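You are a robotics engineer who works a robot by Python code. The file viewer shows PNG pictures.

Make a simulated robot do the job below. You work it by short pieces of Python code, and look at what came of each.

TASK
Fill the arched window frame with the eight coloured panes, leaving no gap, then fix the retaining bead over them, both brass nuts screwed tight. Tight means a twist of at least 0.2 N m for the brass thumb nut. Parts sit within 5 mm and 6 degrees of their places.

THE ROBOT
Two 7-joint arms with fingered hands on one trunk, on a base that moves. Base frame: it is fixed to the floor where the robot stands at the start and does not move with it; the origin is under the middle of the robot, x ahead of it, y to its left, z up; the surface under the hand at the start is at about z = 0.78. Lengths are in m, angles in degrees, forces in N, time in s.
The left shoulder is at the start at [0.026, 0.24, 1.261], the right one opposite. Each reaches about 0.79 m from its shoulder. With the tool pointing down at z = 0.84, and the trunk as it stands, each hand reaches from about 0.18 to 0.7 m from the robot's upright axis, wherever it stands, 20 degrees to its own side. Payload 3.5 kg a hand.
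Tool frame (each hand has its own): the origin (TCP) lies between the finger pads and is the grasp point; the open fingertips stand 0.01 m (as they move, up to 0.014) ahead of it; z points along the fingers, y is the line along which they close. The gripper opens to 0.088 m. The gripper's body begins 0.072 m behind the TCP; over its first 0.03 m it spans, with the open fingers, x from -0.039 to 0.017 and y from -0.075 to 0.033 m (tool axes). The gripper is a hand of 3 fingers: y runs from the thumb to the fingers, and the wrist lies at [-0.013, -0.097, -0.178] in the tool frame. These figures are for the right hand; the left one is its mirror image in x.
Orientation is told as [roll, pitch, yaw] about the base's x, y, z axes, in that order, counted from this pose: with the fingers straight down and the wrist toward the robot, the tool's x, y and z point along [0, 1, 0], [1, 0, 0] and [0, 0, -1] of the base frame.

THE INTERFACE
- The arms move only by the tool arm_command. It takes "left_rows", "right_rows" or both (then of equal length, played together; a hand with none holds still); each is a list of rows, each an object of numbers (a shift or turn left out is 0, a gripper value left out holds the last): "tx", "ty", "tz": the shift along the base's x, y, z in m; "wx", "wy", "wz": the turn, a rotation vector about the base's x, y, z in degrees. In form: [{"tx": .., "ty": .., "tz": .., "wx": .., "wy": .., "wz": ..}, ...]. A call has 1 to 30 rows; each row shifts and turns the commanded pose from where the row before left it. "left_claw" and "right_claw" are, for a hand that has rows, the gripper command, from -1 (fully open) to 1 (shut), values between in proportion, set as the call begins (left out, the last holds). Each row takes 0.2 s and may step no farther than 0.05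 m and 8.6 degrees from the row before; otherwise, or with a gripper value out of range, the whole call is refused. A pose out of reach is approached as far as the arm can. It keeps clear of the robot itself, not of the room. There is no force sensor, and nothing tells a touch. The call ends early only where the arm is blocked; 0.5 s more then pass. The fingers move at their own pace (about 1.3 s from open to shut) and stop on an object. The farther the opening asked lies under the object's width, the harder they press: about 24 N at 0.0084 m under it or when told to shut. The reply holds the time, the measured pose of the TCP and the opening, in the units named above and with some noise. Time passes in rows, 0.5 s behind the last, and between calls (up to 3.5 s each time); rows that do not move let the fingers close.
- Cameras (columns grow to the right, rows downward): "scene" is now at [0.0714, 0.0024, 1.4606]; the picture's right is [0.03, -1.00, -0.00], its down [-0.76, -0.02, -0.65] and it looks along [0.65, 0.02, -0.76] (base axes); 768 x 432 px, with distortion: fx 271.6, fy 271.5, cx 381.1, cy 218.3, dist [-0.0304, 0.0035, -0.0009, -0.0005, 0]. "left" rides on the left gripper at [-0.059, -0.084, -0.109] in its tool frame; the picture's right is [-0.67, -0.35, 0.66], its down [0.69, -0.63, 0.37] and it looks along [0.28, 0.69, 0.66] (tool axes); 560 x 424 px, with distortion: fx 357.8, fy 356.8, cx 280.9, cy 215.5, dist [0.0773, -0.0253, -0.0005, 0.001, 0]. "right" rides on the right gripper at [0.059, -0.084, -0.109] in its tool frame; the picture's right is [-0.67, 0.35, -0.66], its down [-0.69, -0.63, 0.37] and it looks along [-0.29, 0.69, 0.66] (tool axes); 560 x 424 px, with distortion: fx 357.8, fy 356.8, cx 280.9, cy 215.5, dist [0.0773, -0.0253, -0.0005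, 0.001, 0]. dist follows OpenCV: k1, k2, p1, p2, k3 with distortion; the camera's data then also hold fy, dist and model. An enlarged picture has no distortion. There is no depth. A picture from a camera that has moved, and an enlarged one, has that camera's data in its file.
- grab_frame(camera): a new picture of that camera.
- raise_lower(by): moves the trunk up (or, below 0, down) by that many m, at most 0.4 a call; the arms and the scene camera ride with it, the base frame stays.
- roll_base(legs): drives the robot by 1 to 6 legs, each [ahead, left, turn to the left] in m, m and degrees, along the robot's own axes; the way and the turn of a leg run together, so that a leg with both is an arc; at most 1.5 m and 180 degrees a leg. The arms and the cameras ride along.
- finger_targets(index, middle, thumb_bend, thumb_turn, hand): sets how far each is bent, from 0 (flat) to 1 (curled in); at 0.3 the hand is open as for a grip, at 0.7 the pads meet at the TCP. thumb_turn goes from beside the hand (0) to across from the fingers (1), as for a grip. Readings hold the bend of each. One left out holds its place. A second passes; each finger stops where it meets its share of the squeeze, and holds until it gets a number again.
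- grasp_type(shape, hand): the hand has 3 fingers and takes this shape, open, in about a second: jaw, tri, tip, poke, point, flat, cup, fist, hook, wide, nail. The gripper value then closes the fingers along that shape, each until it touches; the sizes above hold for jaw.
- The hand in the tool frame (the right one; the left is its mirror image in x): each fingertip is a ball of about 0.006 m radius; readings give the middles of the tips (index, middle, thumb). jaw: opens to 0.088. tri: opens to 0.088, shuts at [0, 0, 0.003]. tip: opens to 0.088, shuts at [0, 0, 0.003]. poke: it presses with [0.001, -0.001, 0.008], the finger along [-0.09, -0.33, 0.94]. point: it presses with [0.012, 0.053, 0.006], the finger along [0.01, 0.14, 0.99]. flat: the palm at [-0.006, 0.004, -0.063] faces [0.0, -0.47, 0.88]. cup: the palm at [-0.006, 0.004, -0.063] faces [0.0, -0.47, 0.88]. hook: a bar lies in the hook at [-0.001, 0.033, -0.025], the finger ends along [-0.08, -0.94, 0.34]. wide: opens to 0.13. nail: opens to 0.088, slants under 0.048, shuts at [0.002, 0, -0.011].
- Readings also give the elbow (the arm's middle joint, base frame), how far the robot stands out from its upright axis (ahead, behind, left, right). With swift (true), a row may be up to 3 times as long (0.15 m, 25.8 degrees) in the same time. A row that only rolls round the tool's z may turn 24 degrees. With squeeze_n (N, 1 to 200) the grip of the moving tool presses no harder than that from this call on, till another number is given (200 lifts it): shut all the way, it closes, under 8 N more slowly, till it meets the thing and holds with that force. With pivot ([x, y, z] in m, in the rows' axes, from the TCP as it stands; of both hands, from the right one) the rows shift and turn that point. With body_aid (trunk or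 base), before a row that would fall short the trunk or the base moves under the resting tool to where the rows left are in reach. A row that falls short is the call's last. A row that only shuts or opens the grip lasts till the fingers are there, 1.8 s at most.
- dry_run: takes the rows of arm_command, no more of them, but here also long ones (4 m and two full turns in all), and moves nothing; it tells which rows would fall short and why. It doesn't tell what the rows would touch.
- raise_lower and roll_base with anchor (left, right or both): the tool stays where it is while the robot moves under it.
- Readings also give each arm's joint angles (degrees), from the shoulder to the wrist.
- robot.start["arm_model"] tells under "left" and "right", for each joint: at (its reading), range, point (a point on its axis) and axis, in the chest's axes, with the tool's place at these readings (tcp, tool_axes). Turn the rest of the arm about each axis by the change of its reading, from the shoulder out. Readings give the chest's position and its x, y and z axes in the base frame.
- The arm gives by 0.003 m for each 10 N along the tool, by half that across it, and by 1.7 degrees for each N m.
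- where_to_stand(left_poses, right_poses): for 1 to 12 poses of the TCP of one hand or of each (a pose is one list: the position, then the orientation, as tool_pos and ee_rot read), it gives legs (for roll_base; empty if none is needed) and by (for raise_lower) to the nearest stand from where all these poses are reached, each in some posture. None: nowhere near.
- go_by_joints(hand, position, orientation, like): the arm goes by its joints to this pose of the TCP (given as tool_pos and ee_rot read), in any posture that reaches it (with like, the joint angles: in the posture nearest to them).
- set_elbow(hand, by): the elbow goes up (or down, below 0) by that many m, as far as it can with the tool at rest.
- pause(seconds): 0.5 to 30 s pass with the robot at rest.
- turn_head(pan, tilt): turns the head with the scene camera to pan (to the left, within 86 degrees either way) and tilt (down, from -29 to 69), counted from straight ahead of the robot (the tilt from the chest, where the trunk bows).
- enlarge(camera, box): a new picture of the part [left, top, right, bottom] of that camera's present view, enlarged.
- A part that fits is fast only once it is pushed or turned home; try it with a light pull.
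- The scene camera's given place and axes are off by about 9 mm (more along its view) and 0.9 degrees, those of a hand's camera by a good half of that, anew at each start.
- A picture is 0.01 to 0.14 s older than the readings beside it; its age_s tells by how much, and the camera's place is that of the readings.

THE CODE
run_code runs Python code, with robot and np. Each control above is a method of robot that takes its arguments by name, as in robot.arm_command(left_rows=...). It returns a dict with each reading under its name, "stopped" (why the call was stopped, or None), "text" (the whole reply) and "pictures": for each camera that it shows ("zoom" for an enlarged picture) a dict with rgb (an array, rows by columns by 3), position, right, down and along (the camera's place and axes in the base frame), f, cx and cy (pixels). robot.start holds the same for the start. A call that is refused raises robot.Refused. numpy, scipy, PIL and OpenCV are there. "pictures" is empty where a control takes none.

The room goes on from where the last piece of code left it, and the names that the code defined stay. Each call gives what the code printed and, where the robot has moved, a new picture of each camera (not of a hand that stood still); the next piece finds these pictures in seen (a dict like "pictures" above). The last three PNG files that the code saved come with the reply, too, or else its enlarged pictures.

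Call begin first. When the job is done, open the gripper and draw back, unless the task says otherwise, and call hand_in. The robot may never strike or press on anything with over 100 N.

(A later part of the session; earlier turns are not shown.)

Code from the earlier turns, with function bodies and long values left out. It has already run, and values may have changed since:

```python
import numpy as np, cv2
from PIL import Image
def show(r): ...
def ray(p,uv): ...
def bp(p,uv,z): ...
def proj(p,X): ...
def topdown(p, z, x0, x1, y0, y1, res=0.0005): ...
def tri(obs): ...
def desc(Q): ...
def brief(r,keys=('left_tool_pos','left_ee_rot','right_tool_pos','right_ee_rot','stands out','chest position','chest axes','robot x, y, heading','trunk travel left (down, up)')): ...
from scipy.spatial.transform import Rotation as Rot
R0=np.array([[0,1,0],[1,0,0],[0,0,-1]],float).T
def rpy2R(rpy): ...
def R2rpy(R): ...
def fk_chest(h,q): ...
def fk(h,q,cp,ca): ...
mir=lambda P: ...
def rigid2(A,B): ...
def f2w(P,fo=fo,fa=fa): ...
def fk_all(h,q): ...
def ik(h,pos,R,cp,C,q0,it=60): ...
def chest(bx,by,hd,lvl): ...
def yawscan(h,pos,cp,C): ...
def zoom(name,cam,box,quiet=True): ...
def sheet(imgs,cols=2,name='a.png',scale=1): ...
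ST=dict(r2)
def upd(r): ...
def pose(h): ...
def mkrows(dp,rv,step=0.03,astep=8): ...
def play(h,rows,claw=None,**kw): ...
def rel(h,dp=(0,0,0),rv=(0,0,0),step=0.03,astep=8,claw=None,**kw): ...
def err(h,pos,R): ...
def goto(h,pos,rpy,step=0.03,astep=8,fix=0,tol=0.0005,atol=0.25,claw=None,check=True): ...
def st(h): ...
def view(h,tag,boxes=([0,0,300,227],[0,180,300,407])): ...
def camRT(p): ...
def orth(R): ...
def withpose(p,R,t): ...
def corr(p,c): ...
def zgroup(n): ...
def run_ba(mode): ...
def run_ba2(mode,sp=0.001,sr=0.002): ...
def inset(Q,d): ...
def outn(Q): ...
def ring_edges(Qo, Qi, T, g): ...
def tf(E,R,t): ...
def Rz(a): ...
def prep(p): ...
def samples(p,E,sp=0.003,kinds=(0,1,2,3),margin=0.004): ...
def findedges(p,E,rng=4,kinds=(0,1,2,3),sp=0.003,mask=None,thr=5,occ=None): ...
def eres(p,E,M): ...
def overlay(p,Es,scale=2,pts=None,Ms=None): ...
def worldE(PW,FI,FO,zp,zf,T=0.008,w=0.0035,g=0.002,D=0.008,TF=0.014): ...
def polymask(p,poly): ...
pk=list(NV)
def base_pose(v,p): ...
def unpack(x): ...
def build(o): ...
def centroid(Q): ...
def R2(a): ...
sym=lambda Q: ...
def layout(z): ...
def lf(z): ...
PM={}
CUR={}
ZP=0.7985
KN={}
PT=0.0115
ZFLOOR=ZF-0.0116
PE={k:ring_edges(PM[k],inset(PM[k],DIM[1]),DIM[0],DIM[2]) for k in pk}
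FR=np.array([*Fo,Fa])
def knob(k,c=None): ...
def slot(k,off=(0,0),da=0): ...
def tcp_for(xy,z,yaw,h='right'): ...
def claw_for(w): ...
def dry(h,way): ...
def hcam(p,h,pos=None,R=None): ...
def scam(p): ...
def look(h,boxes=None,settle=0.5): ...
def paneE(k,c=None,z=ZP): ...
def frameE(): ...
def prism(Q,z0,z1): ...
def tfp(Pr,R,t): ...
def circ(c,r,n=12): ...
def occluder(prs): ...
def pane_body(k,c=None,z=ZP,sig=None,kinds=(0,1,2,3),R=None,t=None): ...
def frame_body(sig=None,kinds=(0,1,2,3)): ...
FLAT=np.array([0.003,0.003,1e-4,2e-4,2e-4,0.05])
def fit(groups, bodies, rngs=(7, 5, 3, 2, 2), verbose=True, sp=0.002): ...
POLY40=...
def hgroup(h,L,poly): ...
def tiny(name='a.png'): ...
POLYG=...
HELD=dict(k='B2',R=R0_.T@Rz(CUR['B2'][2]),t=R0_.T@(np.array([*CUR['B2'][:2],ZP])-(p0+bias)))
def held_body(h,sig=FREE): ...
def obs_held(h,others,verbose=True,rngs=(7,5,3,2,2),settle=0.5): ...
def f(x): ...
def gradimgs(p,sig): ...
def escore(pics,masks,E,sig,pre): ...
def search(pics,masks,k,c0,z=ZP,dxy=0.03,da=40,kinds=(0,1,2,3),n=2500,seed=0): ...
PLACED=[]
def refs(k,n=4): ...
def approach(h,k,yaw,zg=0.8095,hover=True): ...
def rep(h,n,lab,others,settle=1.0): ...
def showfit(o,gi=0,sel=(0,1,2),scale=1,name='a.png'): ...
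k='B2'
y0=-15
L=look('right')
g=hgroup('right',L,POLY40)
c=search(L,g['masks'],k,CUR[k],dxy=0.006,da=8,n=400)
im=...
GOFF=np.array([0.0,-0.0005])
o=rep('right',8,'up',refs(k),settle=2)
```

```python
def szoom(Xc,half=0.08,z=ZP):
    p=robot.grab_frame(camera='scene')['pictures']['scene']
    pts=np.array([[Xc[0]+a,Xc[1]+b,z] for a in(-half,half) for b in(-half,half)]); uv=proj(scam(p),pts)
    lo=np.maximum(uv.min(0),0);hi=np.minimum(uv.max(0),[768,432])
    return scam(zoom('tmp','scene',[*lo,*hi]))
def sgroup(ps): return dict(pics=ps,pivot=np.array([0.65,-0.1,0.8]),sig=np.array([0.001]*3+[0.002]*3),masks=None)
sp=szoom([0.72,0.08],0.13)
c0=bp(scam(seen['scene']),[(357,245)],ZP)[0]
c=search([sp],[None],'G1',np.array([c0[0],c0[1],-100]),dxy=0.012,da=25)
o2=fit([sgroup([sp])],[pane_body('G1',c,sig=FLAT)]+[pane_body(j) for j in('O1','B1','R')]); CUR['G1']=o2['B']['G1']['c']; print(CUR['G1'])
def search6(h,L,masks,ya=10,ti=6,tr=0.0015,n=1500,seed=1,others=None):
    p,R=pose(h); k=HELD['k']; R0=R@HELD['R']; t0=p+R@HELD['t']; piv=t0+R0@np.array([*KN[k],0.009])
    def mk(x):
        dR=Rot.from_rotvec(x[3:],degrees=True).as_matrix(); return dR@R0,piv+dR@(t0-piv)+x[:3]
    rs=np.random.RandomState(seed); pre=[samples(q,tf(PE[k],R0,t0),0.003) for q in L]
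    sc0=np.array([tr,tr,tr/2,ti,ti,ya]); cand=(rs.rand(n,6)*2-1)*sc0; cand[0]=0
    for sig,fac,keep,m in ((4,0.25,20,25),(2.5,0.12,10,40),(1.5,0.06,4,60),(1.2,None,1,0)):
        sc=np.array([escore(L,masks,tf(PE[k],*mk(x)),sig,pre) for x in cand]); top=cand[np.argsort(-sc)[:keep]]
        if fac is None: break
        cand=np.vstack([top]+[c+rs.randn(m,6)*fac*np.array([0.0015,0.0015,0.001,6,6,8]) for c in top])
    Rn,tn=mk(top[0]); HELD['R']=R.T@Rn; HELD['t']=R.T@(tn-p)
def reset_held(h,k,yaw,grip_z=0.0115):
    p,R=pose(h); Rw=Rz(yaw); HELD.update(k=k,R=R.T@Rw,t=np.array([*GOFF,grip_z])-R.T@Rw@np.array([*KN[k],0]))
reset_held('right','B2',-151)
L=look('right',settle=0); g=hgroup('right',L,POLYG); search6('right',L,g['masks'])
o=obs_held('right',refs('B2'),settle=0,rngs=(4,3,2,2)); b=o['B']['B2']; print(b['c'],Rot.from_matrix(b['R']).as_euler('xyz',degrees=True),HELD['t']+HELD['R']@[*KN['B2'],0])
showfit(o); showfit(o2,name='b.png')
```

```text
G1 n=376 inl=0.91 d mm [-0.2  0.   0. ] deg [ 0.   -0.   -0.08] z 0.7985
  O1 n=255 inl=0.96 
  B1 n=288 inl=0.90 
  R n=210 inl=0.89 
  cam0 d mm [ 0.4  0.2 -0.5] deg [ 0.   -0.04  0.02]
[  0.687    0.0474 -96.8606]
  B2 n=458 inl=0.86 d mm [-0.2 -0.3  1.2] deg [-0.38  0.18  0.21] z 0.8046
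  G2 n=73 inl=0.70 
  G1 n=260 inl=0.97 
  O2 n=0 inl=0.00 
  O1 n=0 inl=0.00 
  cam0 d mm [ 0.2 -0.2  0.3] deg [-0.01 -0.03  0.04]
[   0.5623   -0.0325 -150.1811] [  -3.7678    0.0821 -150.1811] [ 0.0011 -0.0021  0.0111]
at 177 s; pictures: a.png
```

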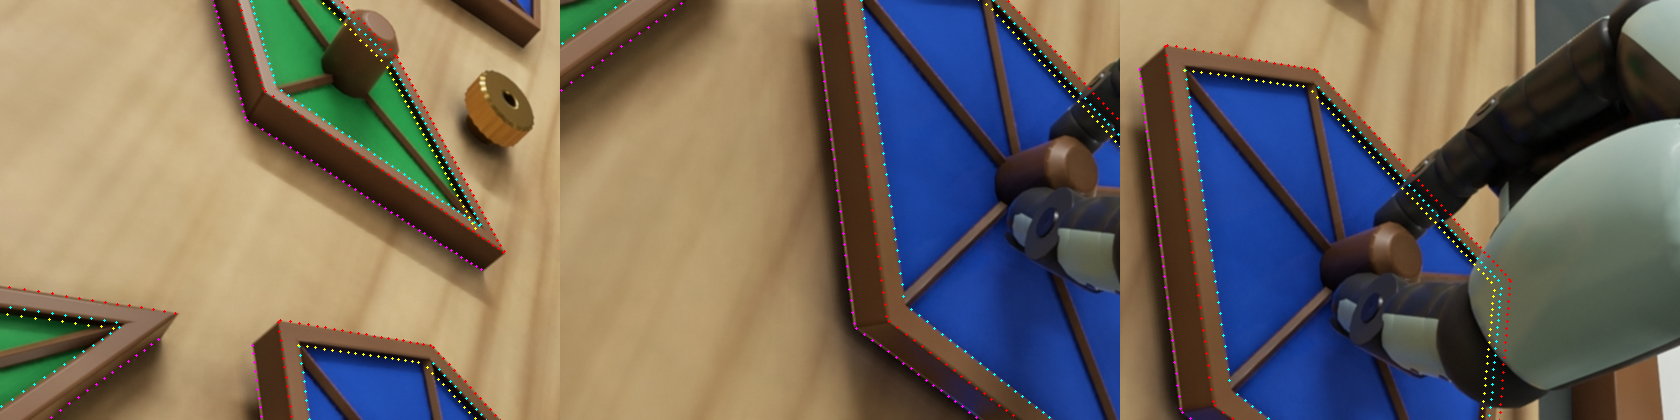

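```python
o=rep('right',7,'tip',refs(k),settle=2)
print(ST['right_fingertips'])
q=hcam(zoom('tmp','right',[210,230,350,336]),'right'); Image.fromarray(q['rgb']).save('a.png')
```

```text
tip 178.6 c [   0.5623   -0.0325 -150.2046] z 0.8047 tilt [-3.75  0.04] inl 0.87 [-4.9 -3.3 11.3] [0.65, 1.0, 0.63, 1.0] 0.0133
tip 180.6 c [   0.5623   -0.0325 -150.1886] z 0.8046 tilt [-3.76  0.05] inl 0.86 [-4.9 -3.3 11.4] [0.65, 1.0, 0.63, 1.0] 0.0133
tip 182.6 c [   0.5623   -0.0325 -150.1829] z 0.8047 tilt [-3.77  0.06] inl 0.86 [-4.9 -3.3 11.3] [0.65, 1.0, 0.63, 1.0] 0.0133
tip 184.6 c [   0.5623   -0.0325 -150.2007] z 0.8047 tilt [-3.76  0.05] inl 0.86 [-4.9 -3.3 11.4] [0.65, 1.0, 0.63, 1.0] 0.0133
tip 186.6 c [   0.5623   -0.032  -151.8955] z 0.8047 tilt [-4.15 -0.12] inl 0.88 [-4.5 -3.4 11.3] [0.65, 1.0, 0.63, 1.0] 0.0129
tip 188.6 c [   0.5624   -0.0326 -149.8694] z 0.8048 tilt [-4.15 -0.55] inl 0.86 [-5.  -3.2 11.2] [0.65, 1.0, 0.63, 1.0] 0.0129
tip 190.6 c [   0.5624   -0.0326 -149.8805] z 0.8048 tilt [-4.15 -0.55] inl 0.85 [-5.  -3.2 11.3] [0.65, 1.0, 0.63, 1.0] 0.0129
[[-0.0001, 0.0098, 0.0034], [-0.0075, -0.0019, -0.0505], [-0.0002, -0.011, 0.0019]]
at 191 s; pictures: scene, a.png
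```

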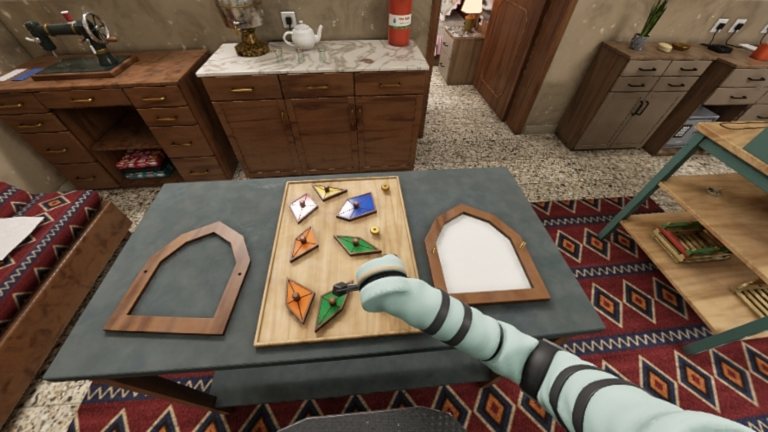

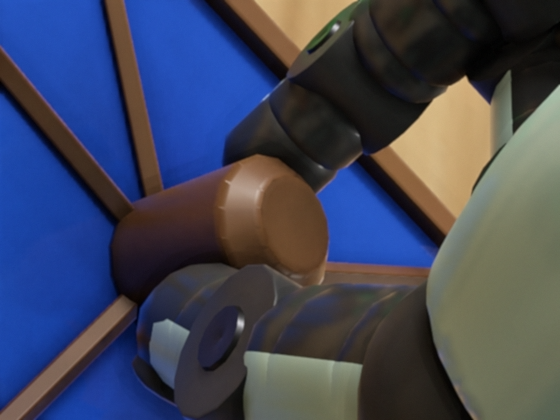

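```python
def frefs():
    return [frame_body(kinds=(0,1,2,3))]+[pane_body(j,kinds=(0,2,3)) for j in PLACED]
def tcp_goal(c,z,level=True):
    Rw=Rz(c[2]); 
    if level: R=Rw@HELD['R'].T
    else:
        a=Rot.from_matrix(R0@HELD['R']).as_euler('xyz',degrees=True)[2]; R=rpy2R([0,0,c[2]-a])
    return np.array([c[0],c[1],z])-R@HELD['t'],R
def yaw_of(R): return R2rpy(R)[2]
def carry(h,c,z,turn,level=True):
    # turn: intended yaw change (deg), to choose the direction
    pg,Rg=tcp_goal(c,z,level); p,R=pose(h)
    dy=(yaw_of(Rg)-yaw_of(R)-turn+180)%360-180+turn
    rows=mkrows(pg-p,np.array([0,0,dy]),step=0.02,astep=7)
    t=robot.dry_run(**{h+'_rows':mkrows(pg-p,np.array([0,0,dy]),0.05,20)})['text']
    if not t.startswith('every row'): print(t); raise RuntimeError('unreachable')
    play(h,rows); goto(h,pg,Rg,astep=3)
def held_obs(h,others,verbose=False,settle=0.5):
    L=look(h,settle=settle); g=hgroup(h,L,POLYG); k=HELD['k']
    def go(rngs):
        hb=held_body(h,sig=np.array([0.002,0.002,0.001,0.05,0.05,0.08]))
        return fit([g],[hb]+others,rngs=rngs,verbose=verbose)
    o=go((6,4,3,2,2))
    if o['B'][k]['inl']<0.8:
        search6(h,L,g['masks'],ya=6,ti=4,n=900); o2=go((4,3,2,2))
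        if o2['B'][k]['inl']>o['B'][k]['inl']: o=o2
    G=o['G'][0]; b=o['B'][k]; R=G['dR']@pose(h)[1]
    HELD['R']=R.T@b['R']; HELD['t']=R.T@(b['t']-G['pos'])
    return o
def ferr(k,c):
    s_=slot(k); return np.r_[(c[:2]-s_[:2])@R2(FR[2])*1e3,(c[2]-s_[2]+180)%360-180]
def hstat(o):
    k=HELD['k'];b=o['B'][k]; low=(np.c_[PM[k],[-PT]*len(PM[k])]@b['R'].T+b['t'])[:,2]
    print('t',ST['time'],k,'off slot',ferr(k,b['c']).round(1),'z %.4f'%b['t'][2],'tilt',Rot.from_matrix(Rz(-b['c'][2])@b['R']).as_euler('xyz',degrees=True)[:2].round(1),'low/high over floor',((low.min()-ZFLOOR)*1e3).round(1),((low.max()-ZFLOOR)*1e3).round(1),'inl',{n:round(v['inl'],2) for n,v in o['B'].items() if v['n']>20},'cam',(o['G'][0]['d'][:3]*1e3).round(1))
rel('right',(0,0,0.045),step=0.012)
carry('right',slot('B2',(0.008,0.008)),0.85,153); st('right')
o=held_obs('right',frefs()); hstat(o); showfit(o)
```

```text
right t 197.8 [0.6116, -0.3196, 0.8618] [-2.9, -3.1, 137.8] w 0.0129 el [0.4094, -0.4423, 1.0638] q [49.5, 59.5, -39.8, 68.6, 154.5, -130.7, -71.8]
t 198.3 B2 off slot [ 5.7  9.3 -1. ] z 0.8498 tilt [-3.9  1.8] low/high over floor 47.4 56.2 inl {'B2': np.float64(0.71), 'F': np.float64(0.98)} cam [-0.5  0.9 -0.2]
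at 198 s; pictures: scene, right, a.png
```

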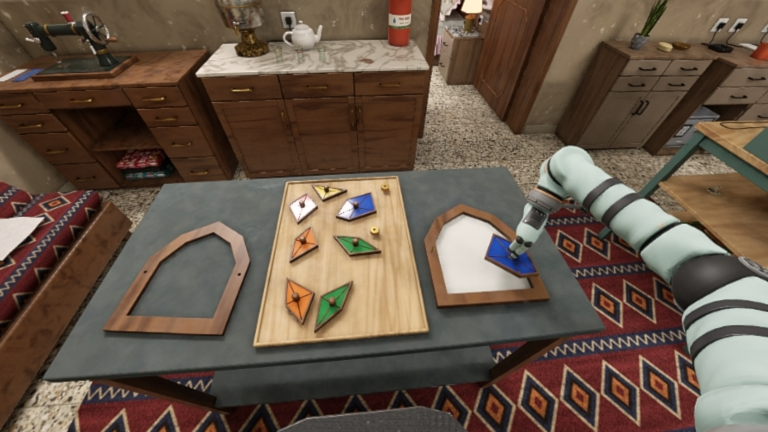

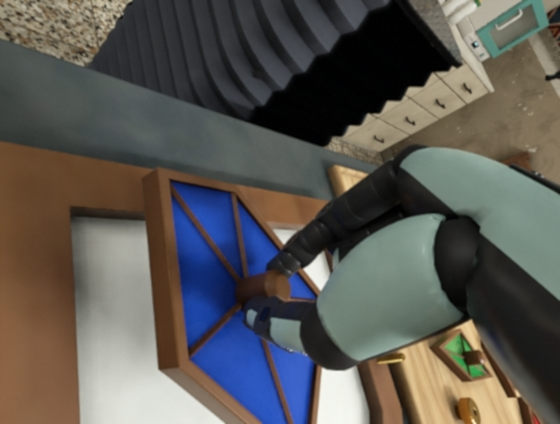

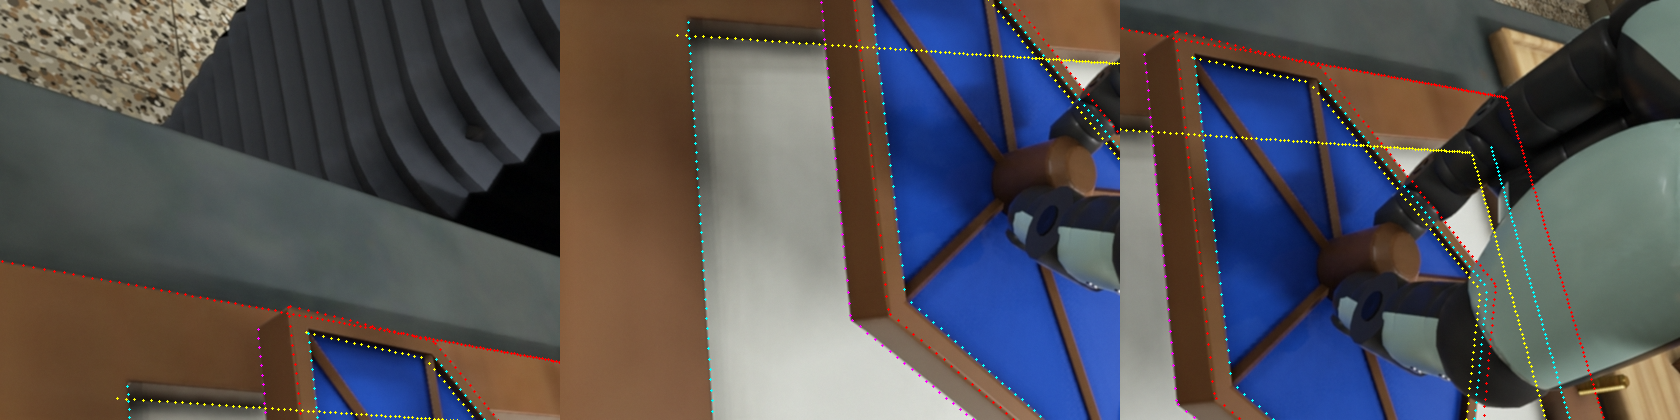

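```python
def step_to(h,o,c,z,gain=1.0,step=0.004,yaw=True):
    k=HELD['k'];b=o['B'][k]; da=((c[2]-b['c'][2]+180)%360-180)*gain if yaw else 0
    p=o['G'][0]['pos']; 
    # aim the knob (grip point), so that a hanging tilt does not count
    gp=b['t']+b['R']@np.array([*KN[k],0.009]); gt=np.array([*knob(k,c),z+0.009])
    dp=(gt-gp)*gain+(Rz(da)@(p-gp)-(p-gp))
    play(h,mkrows(dp,np.array([0,0,da]),step=step,astep=2))
    return dp,da
c=slot('B2',(0.007,0.007))
for z in (0.815,0.804,0.7995):
    step_to('right',o,c,z,step=0.006 if z>0.81 else 0.003); o=held_obs('right',frefs()); hstat(o)
sp=szoom(c[:2],0.085)
sheet([overlay(o['G'][0]['pics'][2],[b['E'] for b in o['B'].values()],scale=1),overlay(sp,[b['E'] for b in o['B'].values()],scale=1)],2)
```

```text
t 200.4 B2 off slot [5.1 7.9 1.2] z 0.8125 tilt [-4.  4.] low/high over floor 8.2 21.1 inl {'B2': np.float64(0.82), 'F': np.float64(0.95)} cam [-1.2  0.3 -0.1]
t 202.5 B2 off slot [7.2 6.1 0.6] z 0.8038 tilt [-5.9  5.4] low/high over floor -2.5 15.3 inl {'B2': np.float64(0.73), 'F': np.float64(0.9)} cam [-0.6 -0.2 -0.5]
t 203.8 B2 off slot [6.6 5.6 0.3] z 0.7974 tilt [-1.7  1.6] low/high over floor -3.4 1.8 inl {'B2': np.float64(0.72), 'F': np.float64(0.63)} cam [-0.4 -1.  -0.2]
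at 204 s; pictures: scene, right, a.png
```

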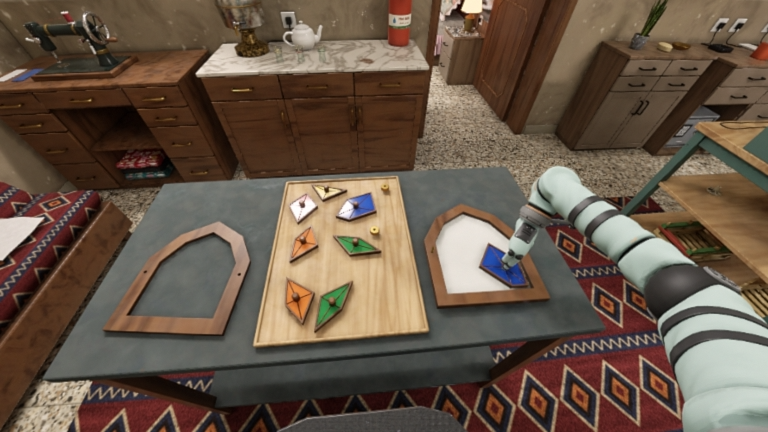

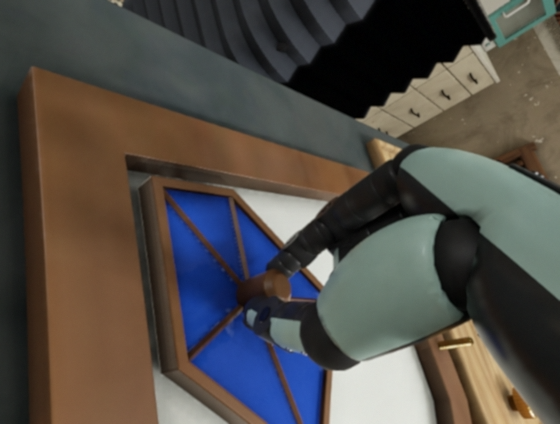

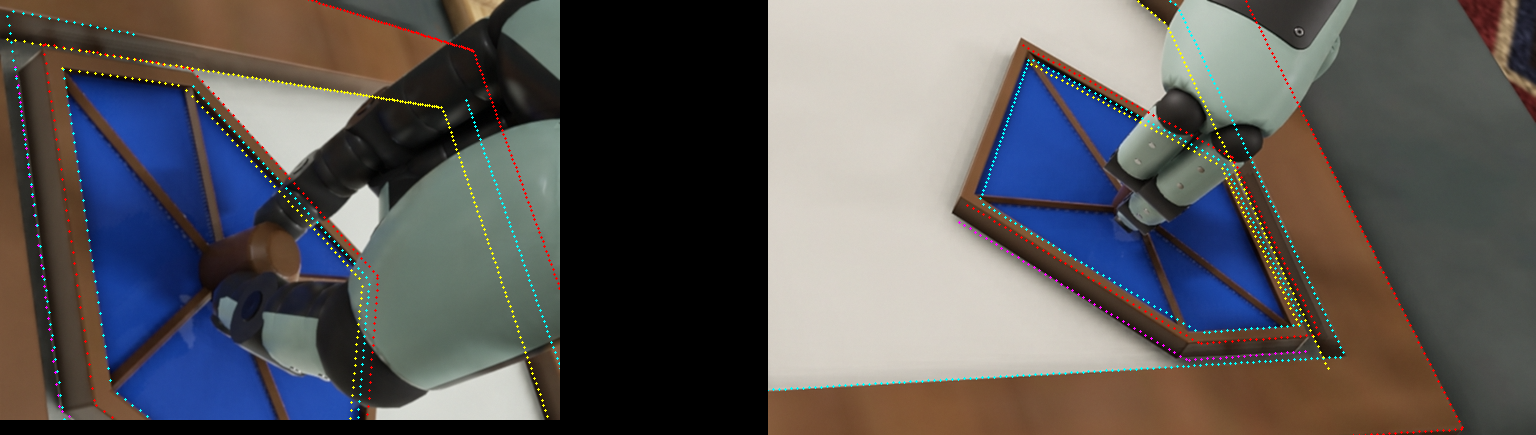

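```python
def armmask(p,hands=('right','left')):
    m=np.zeros(p['rgb'].shape[:2],np.uint8)
    for h in hands:
        pos,R=pose(h); sx=np.array([1,1,1]) if h=='right' else np.array([-1,1,1]); T=lambda v:pos+R@(np.array(v)*sx)
        ft=[pos+R@np.array(v) for v in ST[h+'_fingertips']]; el=np.array(ST[h+'_elbow'])
        caps=[(ft[0],T([0.008,0.026,-0.035]),0.008,0.013),(T([0.008,0.026,-0.035]),T([0.008,0.018,-0.075]),0.013,0.018),
              (ft[1],T([-0.012,0.026,-0.035]),0.008,0.013),(T([-0.012,0.026,-0.035]),T([-0.012,0.018,-0.075]),0.013,0.018),
              (ft[2],T([0,-0.03,-0.04]),0.009,0.014),(T([0,-0.03,-0.04]),T([0,-0.03,-0.08]),0.018,0.022),
              (T([-0.005,-0.005,-0.085]),T([-0.013,-0.06,-0.14]),0.035,0.045),(T([-0.013,-0.06,-0.14]),T([-0.013,-0.097,-0.178]),0.05,0.06),
              (T([0.059,-0.084,-0.109]),T([0,-0.08,-0.14]),0.025,0.02),(T([-0.013,-0.097,-0.178]),el,0.06,0.065)]
        for a,b,r0,r1 in caps:
            for s in np.linspace(0,1,14):
                Xc=a+s*(b-a); dep=(Xc-p['position'])@p['along']
                if dep<0.08: continue
                u=proj(p,Xc)[0]; rr=(r0+s*(r1-r0))*p['f']/dep*1.1
                if abs(u).max()<5000: cv2.circle(m,(int(u[0]),int(u[1])),int(rr),1,-1)
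    return m>0
def sgrp(c,half=0.085,z=ZP):
    sp=szoom(c[:2],half,z); g=sgroup([sp]); g['masks']=[armmask(sp)]; g['pivot']=np.array([c[0],c[1],z]); return g
def held_obs(h,others,verbose=False,settle=0.5,scene=True,flat=False):
    L=look(h,settle=settle); g=hgroup(h,L,POLYG); k=HELD['k']; hb=held_body(h)
    gs=[g]+([sgrp(hb['t'],z=hb['t'][2])] if scene else [])
    def go(rngs):
        hb=held_body(h,sig=np.array([0.002,0.002,0.001,0.05,0.05,0.08]))
        return fit(gs,[hb]+others,rngs=rngs,verbose=verbose)
    o=go((7,5,4,3,2,2))
    if o['B'][k]['inl']<0.8:
        search6(h,sum([x['pics'] for x in o['G']],[]),sum([x['masks'] for x in gs],[]),ya=6,ti=5,tr=0.002,n=900); o2=go((4,3,2,2))
        if o2['B'][k]['inl']>o['B'][k]['inl']: o=o2
    G=o['G'][0]; b=o['B'][k]; R=G['dR']@pose(h)[1]
    HELD['R']=R.T@b['R']; HELD['t']=R.T@(b['t']-G['pos']); o['gs']=gs
    return o
def show2(o,name='a.png'):
    Es=[b['E'] for b in o['B'].values()]; ims=[overlay(o['G'][0]['pics'][2],Es,scale=1)]
    if len(o['G'])>1:
        im=overlay(o['G'][1]['pics'][0],Es,scale=1); m=o['gs'][1]['masks'][0]; im[m]=(im[m]*0.7).astype(np.uint8); ims.append(im)
    sheet(ims,2,name)
o=held_obs('right',frefs(),verbose=True); hstat(o); show2(o)
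```

```text
B2 n=804 inl=0.71 d mm [ 0.1 -0.4  0.1] deg [ 1.41 -1.22 -0.94] z 0.7977
  F n=651 inl=0.74 
  cam0 d mm [-0.6 -0.8 -0.4] deg [-0.05  0.   -0.03]
  cam1 d mm [ 0.5 -0.6 -0.9] deg [ 0.09  0.05 -0.04]
  B2 n=807 inl=0.88 d mm [0.4 1.3 1.2] deg [-0.   -0.31 -0.33] z 0.7984
  F n=674 inl=0.75 
  cam0 d mm [-0.2  0.8  0.3] deg [-0.01 -0.03 -0.05]
  cam1 d mm [ 0.1 -0.1 -0.1] deg [ 0.06  0.05 -0.06]
t 204.3 B2 off slot [ 7.6  7.8 -0.7] z 0.7984 tilt [-0.   0.2] low/high over floor -0.2 0.2 inl {'B2': np.float64(0.88), 'F': np.float64(0.75)} cam [-0.2  0.8  0.3]
at 204 s; pictures: scene, a.png
```

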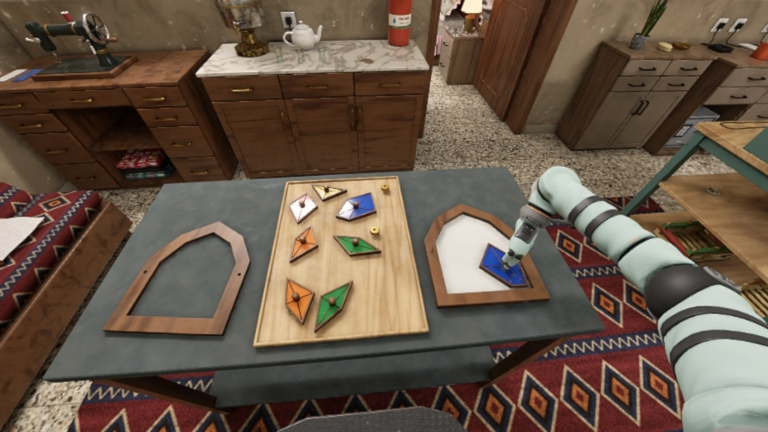

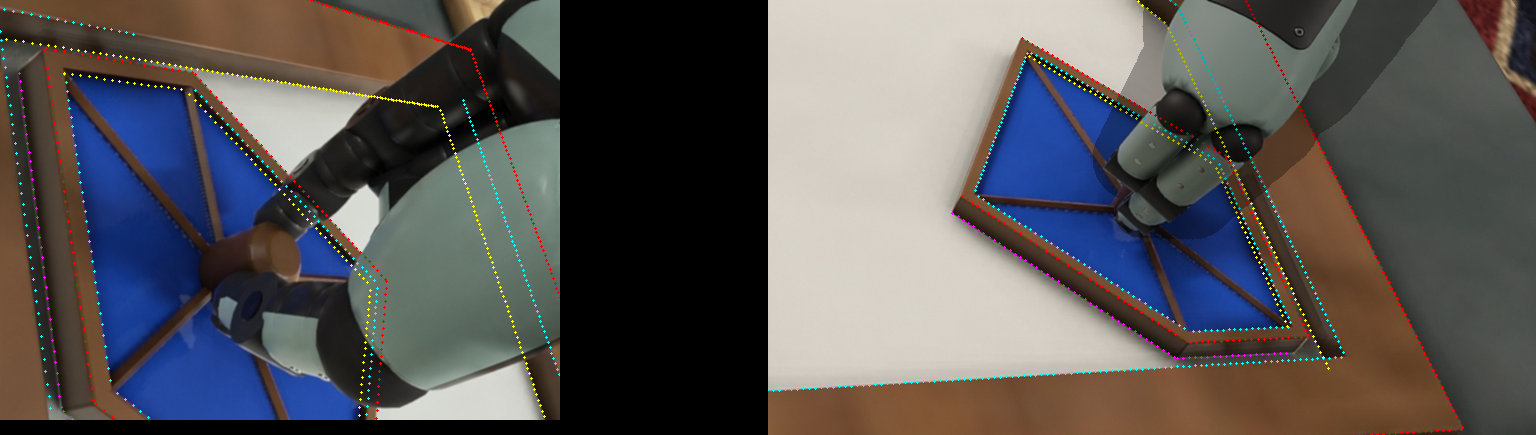

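```python
for off in ((0.002,0.002),(-0.0008,-0.0008)):
    step_to('right',o,slot('B2',off),0.7987,step=0.002); o=held_obs('right',frefs()); hstat(o)
show2(o)
```

```text
t 206.2 B2 off slot [1.3 1.4 0.1] z 0.8002 tilt [-1.5  1. ] low/high over floor 0.2 3.9 inl {'B2': np.float64(0.87), 'F': np.float64(1.0)} cam [ 0.1 -0.2  0.3]
t 207.3 B2 off slot [-0.4 -0.3 -0. ] z 0.7986 tilt [0. 0.] low/high over floor 0.1 0.2 inl {'B2': np.float64(0.93), 'F': np.float64(0.98)} cam [-0.3  0.8 -0.1]
at 207 s; pictures: scene, right, a.png
```

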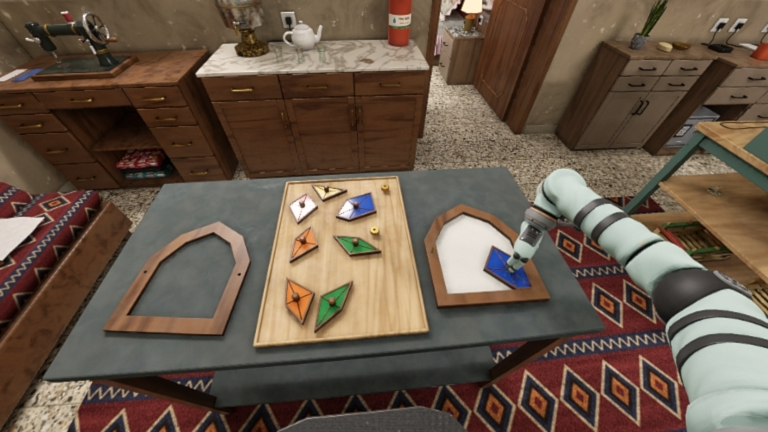

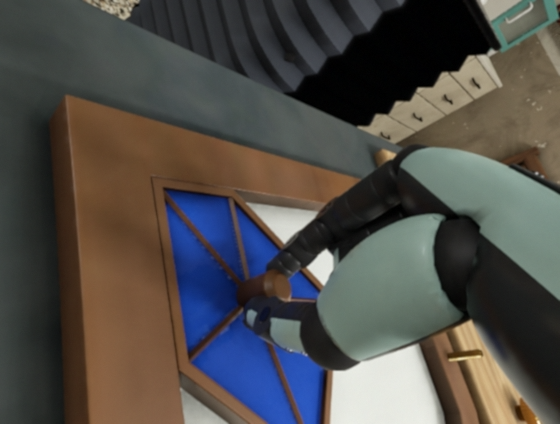

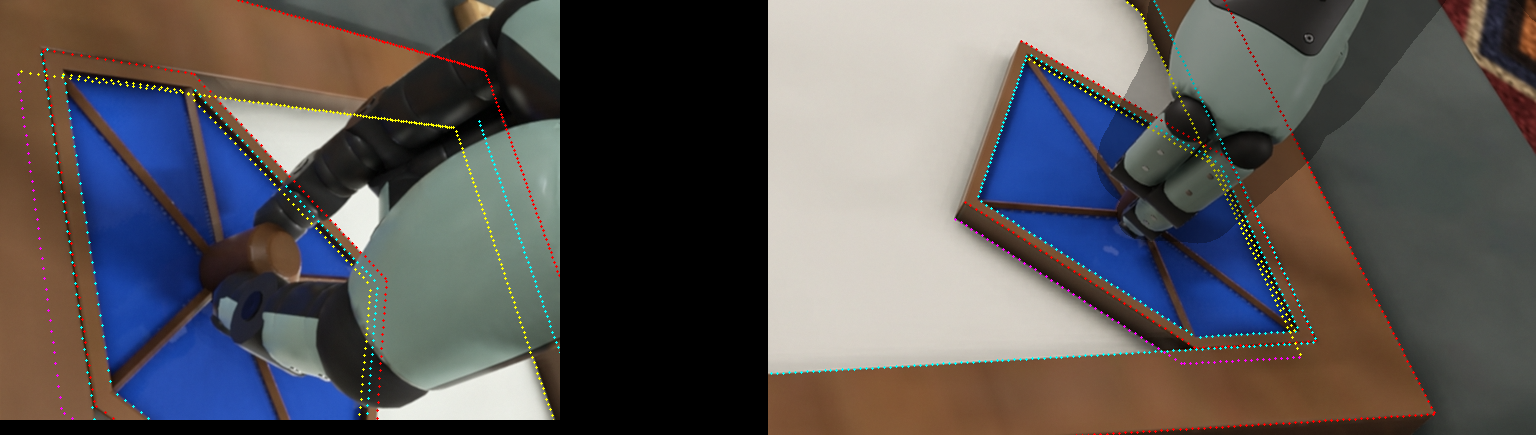

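```python
def release(h,o,others,lift=0.035):
    k=HELD['k']; c0=o['B'][k]['c'].copy()
    upd(robot.arm_command(**{h+'_rows':[{},{}],h+'_claw':1},squeeze_n=2))
    upd(robot.arm_command(**{h+'_rows':[{}],h+'_claw':claw_for(0.034)},squeeze_n=2))
    rel(h,(0,0,lift),step=0.007)
    CUR[k]=c0
    L=look(h); g=hgroup(h,L,POLY40); gs=[g,sgrp(c0)]
    sg=np.array([0.002,0.002,0.001,0.02,0.02,0.05])
    o=fit(gs,[pane_body(k,sig=sg)]+others,verbose=False); b=o['B'][k]
    if b['inl']<0.75:
        c=search(sum([x['pics'] for x in gs],[]),sum([x['masks'] for x in gs],[]),k,c0,dxy=0.01,da=12,n=1000)
        o=fit(gs,[pane_body(k,c,sig=sg)]+others,verbose=False); b=o['B'][k]
    CUR[k]=b['c']; o['gs']=gs; print('released; moved',((b['c']-c0)*[1e3,1e3,1]).round(1)); hstat(o)
    return o
o=release('right',o,frefs()); show2(o); PLACED.append('B2')
```

```text
released; moved [-0.1 -0.3 -0.1]
t 211.6 B2 off slot [-0.5 -0.5 -0.1] z 0.7985 tilt [-0.1  0. ] low/high over floor -0.0 0.2 inl {'B2': np.float64(0.95), 'F': np.float64(0.99)} cam [-0.5  0.2  0.9]
at 212 s; pictures: scene, right, a.png
```

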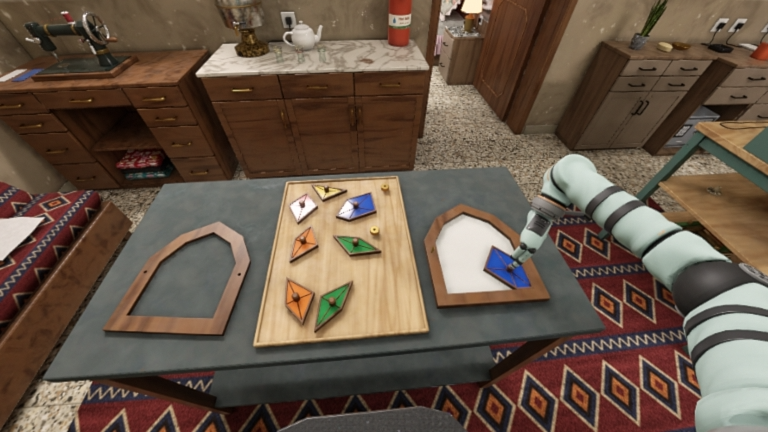

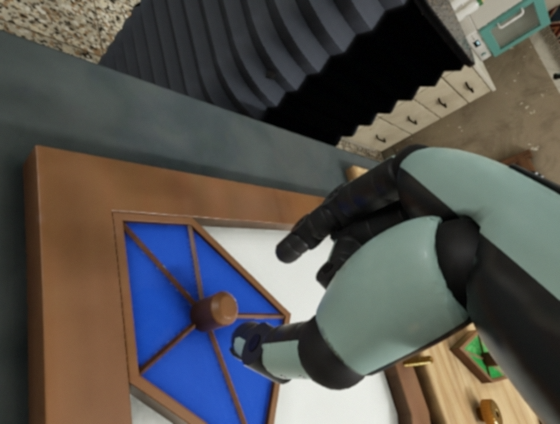

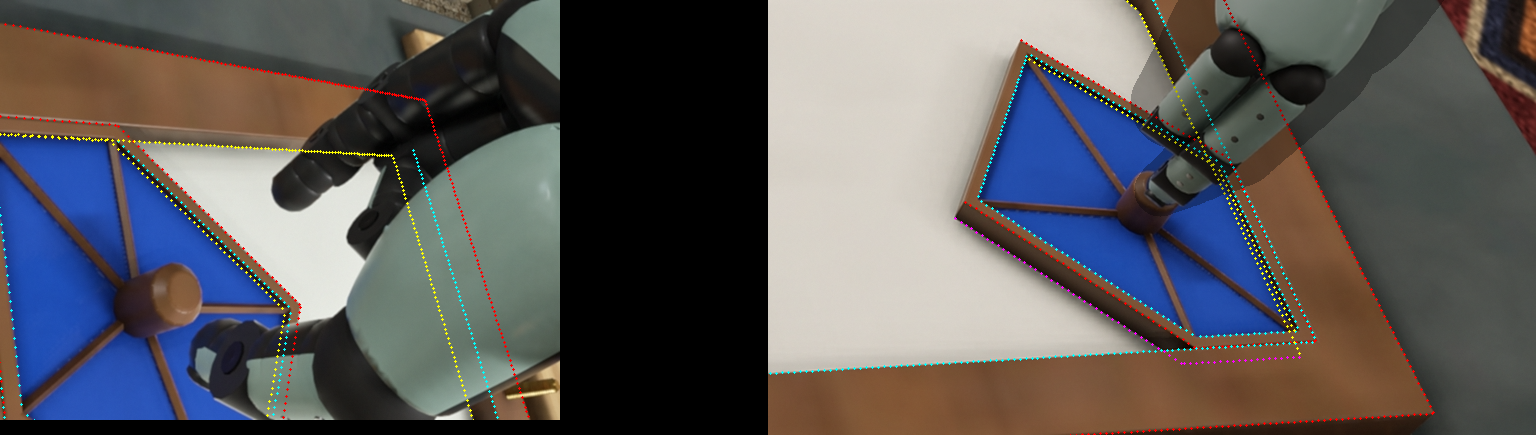

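```python
def yaw_now(h): return ST[h+'_ee_rot'][2]
def travel(h,pos,yaw,claw=None,step=0.03):
    p,R=pose(h); dy=yaw-YAW[h]; 
    dy=(yaw-yaw_now(h)-dy+180)%360-180+dy
    t=robot.dry_run(**{h+'_rows':mkrows(np.array(pos)-p,np.array([0,0,dy]),0.05,20)})['text']
    if not t.startswith('every row'): print(t); raise RuntimeError('unreachable')
    r=play(h,mkrows(np.array(pos)-p,np.array([0,0,dy]),step=step,astep=8),claw)
    if r['stopped']: raise RuntimeError('stopped')
    YAW[h]=yaw
    dp,rv=err(h,pos,rpy2R([0,0,yaw]))
    if np.linalg.norm(rv)>0.8: goto(h,pos,[0,0,yaw])
YAW={'right':yaw_now('right'),'left':yaw_now('left')}
def pick(h,k,yaw,sq=7,lift=0.05,others=None):
    p=pose(h)[0]
    if p[2]<0.87: rel(h,(0,0,0.875-p[2]),step=0.015)
    travel(h,tcp_for(knob(k),0.875,yaw,h),yaw,claw=claw_for(0.04)); st(h)
    o=approach(h,k,yaw,zg=0.810)
    upd(robot.arm_command(**{h+'_rows':[{}],h+'_claw':1},squeeze_n=sq)); upd(robot.pause(seconds=1.0)); st(h)
    if not 0.010<ST[h+'_gripper_width']<0.017: 
        upd(robot.pause(seconds=1.5)); st(h)
        if not 0.010<ST[h+'_gripper_width']<0.017: raise RuntimeError('grip')
    o=held_obs(h,refs(k),settle=0); b=o['B'][k]; print('gripped: moved',((b['c']-CUR[k])*[1e3,1e3,1]).round(1),'tilt %.1f'%b['tilt'],{n:round(float(v['inl']),2) for n,v in o['B'].items() if v['n']>20})
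    rel(h,(0,0,0.008),step=0.004); rel(h,(0,0,lift-0.008),step=0.012)
    return o
def hstat(o):
    k=HELD['k'];b=o['B'][k]; low=(np.c_[PM[k],[-PT]*len(PM[k])]@b['R'].T+b['t'])[:,2]
    print('t',ST['time'],k,'off',ferr(k,b['c']).round(1),'z %.4f'%b['t'][2],'tilt',Rot.from_matrix(Rz(-b['c'][2])@b['R']).as_euler('xyz',degrees=True)[:2].round(1),'over floor %.1f..%.1f'%((low.min()-ZFLOOR)*1e3,(low.max()-ZFLOOR)*1e3),'inl',{n:round(float(v['inl']),2) for n,v in o['B'].items() if v['n']>20},'cam',(o['G'][0]['d'][:3]*1e3).round(1))
def carry2(h,c,z=0.85):
    k=HELD['k']; p,R=pose(h); cur=Rot.from_matrix(R@HELD['R']).as_euler('xyz',degrees=True)[2]
    turn=(c[2]-cur-TURN+180)%360-180+TURN; yaw=YAW[h]+turn
    travel(h,tcp_for(knob(k,c),z+0.0115,yaw,h),yaw,step=0.02); st(h)
k='G2'; o=pick('right',k,56); TURN=50
carry2('right',slot(k,(0.008,0.012)))
o=held_obs('right',frefs()); hstat(o); show2(o)
```

```text
right t 217.2 [0.5299, 0.091, 0.8766] [0.2, -0.1, 56.1] w 0.0389 el [0.4357, -0.2668, 0.9567] q [50.1, 20.3, -52.4, 112.4, 62.4, -95.0, 55.1]
  appr 0 inl 0.86 d [ -0.8   1.8 -29.2] cam [-0.3 -0.2 -0.1]
  appr 1 inl 0.81 d [ -0.7  -0.3 -11.9] cam [0.2 0.8 0.4]
  appr 2 inl 0.69 d [-0.3 -0.8  1. ] cam [-0.1 -0.1 -0.4]
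Traceback (most recent call last):
  File "code50", line 33, in <module>
    k='G2'; o=pick('right',k,56); TURN=50
              ~~~~^^^^^^^^^^^^^^
  File "code50", line 18, in pick
    o=approach(h,k,yaw,zg=0.810)
  File "code40", line 14, in approach
    if b['inl']<0.7: raise RuntimeError('bad fit')
                     ^^^^^^^^^^^^^^^^^^^^^^^^^^^^^
RuntimeError: bad fit
at 221 s; pictures: scene, right, 601_zoom.png, 602_zoom.png, 603_zoom.png
```

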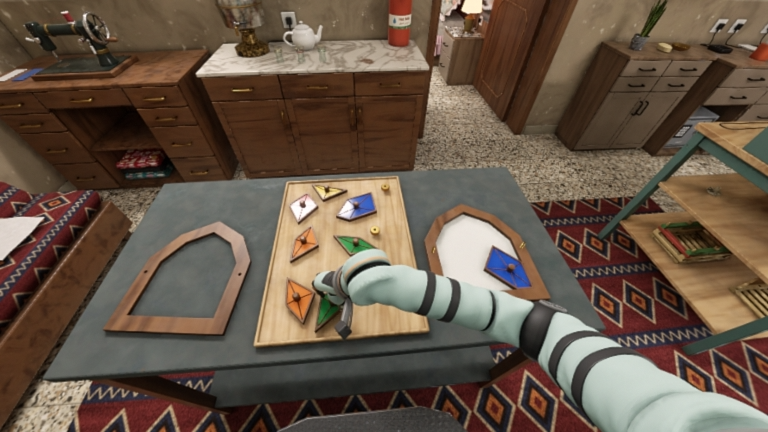

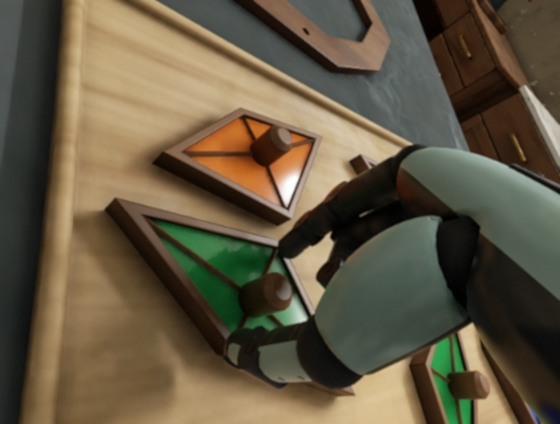

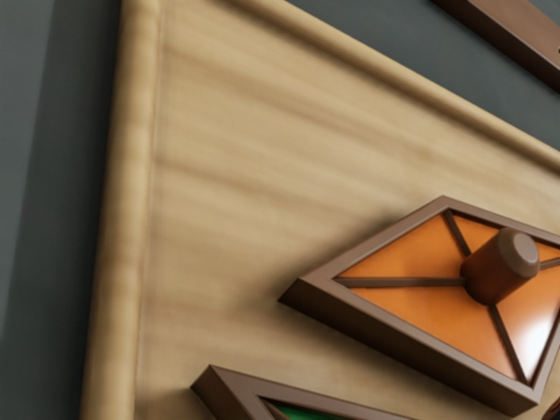

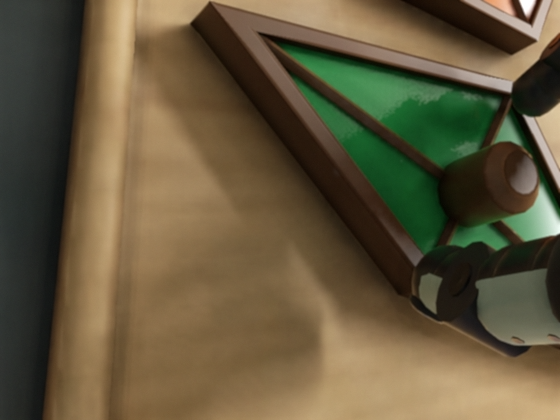

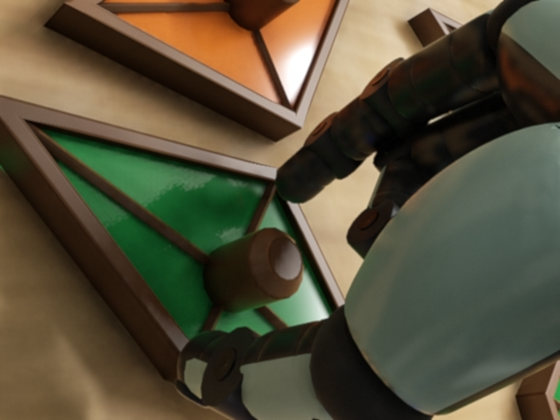

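```python
def approach(h,k,yaw,zg=0.810,hover=True,gtol=0.0006):
    if hover:
        goto(h,tcp_for(knob(k),0.84,yaw,h),[0,0,yaw],claw=claw_for(0.04),step=0.02)
    for it in range(7):
        L=look(h); o=fit([hgroup(h,L,POLY40)],[pane_body(k,sig=FLAT*[.3,.3,1,1,1,.4])]+refs(k),verbose=False)
        b=o['B'][k]; CUR[k]=b['c']; g=o['G'][0]
        d=tcp_for(knob(k),zg,yaw,h)-g['pos']; dt=pose(h)[1].T@d
        print('  appr',it,'inl %.2f'%b['inl'],'d',(d*1e3).round(1),'cam',(g['d'][:3]*1e3).round(1))
        if b['inl']<0.5: raise RuntimeError('bad fit')
        if abs(dt[0])<gtol and abs(dt[1])<0.001 and abs(d[2])<0.0013: break
        if it==6: break
        if d[2]<-0.02: rel(h,d*[1,1,0.6],step=0.008)
        elif d[2]<-0.005: rel(h,d,step=0.004)
        else: rel(h,d*0.7)
    R=g['dR']@pose(h)[1]
    HELD.update(k=k,R=R.T@b['R'],t=R.T@(b['t']-g['pos']),h=h)
    return o
def grip(h,k,sq=7,lift=0.05):
    upd(robot.arm_command(**{h+'_rows':[{}],h+'_claw':1},squeeze_n=sq)); upd(robot.pause(seconds=0.8)); st(h)
    if not 0.010<ST[h+'_gripper_width']<0.017: 
        upd(robot.pause(seconds=1.5)); st(h)
        if not 0.010<ST[h+'_gripper_width']<0.017: raise RuntimeError('grip')
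    o=held_obs(h,refs(k),settle=0); b=o['B'][k]; print('gripped: moved',((b['c']-CUR[k])*[1e3,1e3,1]).round(1),'tilt %.1f'%b['tilt'],{n:round(float(v['inl']),2) for n,v in o['B'].items() if v['n']>20})
    if lift: rel(h,(0,0,0.008),step=0.004); rel(h,(0,0,lift-0.008),step=0.012)
    return o
def pick(h,k,yaw,sq=7,lift=0.05):
    p=pose(h)[0]
    if p[2]<0.87: rel(h,(0,0,0.875-p[2]),step=0.015)
    travel(h,tcp_for(knob(k),0.875,yaw,h),yaw,claw=claw_for(0.04)); st(h)
    approach(h,k,yaw)
    return grip(h,k,sq,lift)
approach('right',k,56,hover=False); o=grip('right',k); TURN=50
carry2('right',slot(k,(0.008,0.012)))
o=held_obs('right',frefs()); hstat(o); show2(o)
```

```text
appr 0 inl 0.71 d [-0.3 -0.8  1. ] cam [-0.1 -0.1 -0.5]
right t 224.4 [0.5297, 0.0919, 0.8093] [0.1, 0.0, 55.6] w 0.0082 el [0.4124, -0.2676, 0.9319] q [44.4, 19.4, -56.5, 105.8, 52.0, -83.5, 48.3]
right t 225.9 [0.5297, 0.092, 0.8093] [0.1, 0.0, 55.6] w 0.0082 el [0.4124, -0.2676, 0.9319] q [44.4, 19.4, -56.5, 105.8, 52.0, -83.5, 48.3]
Traceback (most recent call last):
  File "code51", line 33, in <module>
    approach('right',k,56,hover=False); o=grip('right',k); TURN=50
                                          ~~~~^^^^^^^^^^^
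  File "code51", line 23, in grip
    if not 0.010<ST[h+'_gripper_width']<0.017: raise RuntimeError('grip')
                                               ^^^^^^^^^^^^^^^^^^^^^^^^^^
RuntimeError: grip
at 226 s; pictures: scene, right, 606_zoom.png, 607_zoom.png, 608_zoom.png
```

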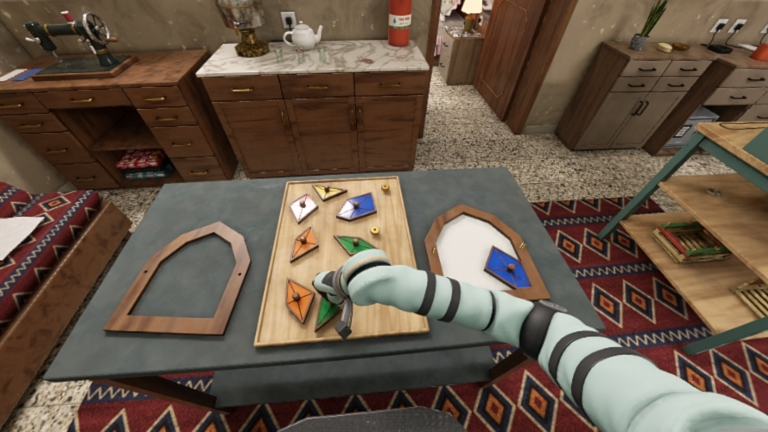

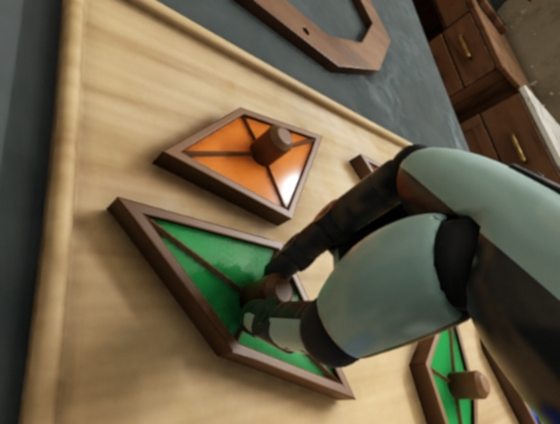

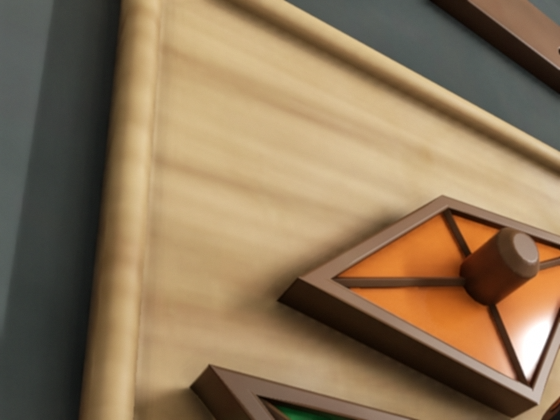

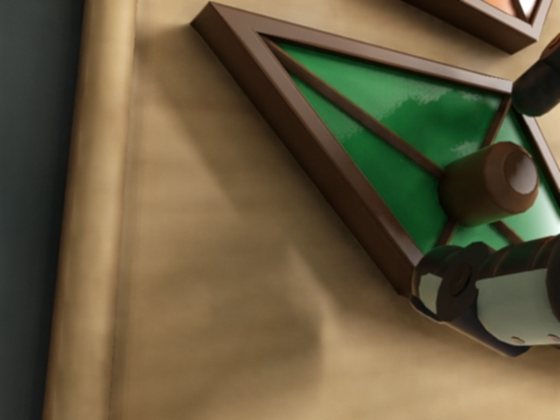

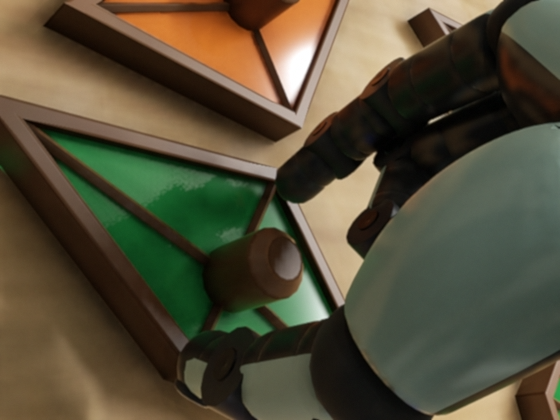

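```python
print(ST['right_fingertips'],ST['right_bend'])
o=held_obs('right',refs(k),settle=0); b=o['B'][k]; print('moved',((b['c']-CUR[k])*[1e3,1e3,1]).round(1),b['tilt'],b['inl'],HELD['t']+HELD['R']@[*KN[k],0])
q=zoom('tmp','right',[210,230,350,336]); q2=szoom(knob(k),0.035)
sheet([np.clip(q['rgb']*1.8,0,255).astype(np.uint8),q2['rgb']])
```

```text
[[0.0001, 0.0104, 0.0051], [-0.007, -0.0022, -0.0497], [-0.0002, -0.0135, 0.003]] [0.65, 1.0, 0.64, 1.0]
moved [ 0.1 -0.9 -1.1] 0.9433335194015782 0.8255159474671669 [-0.0008 -0.0022  0.0099]
at 226 s; pictures: a.png
```

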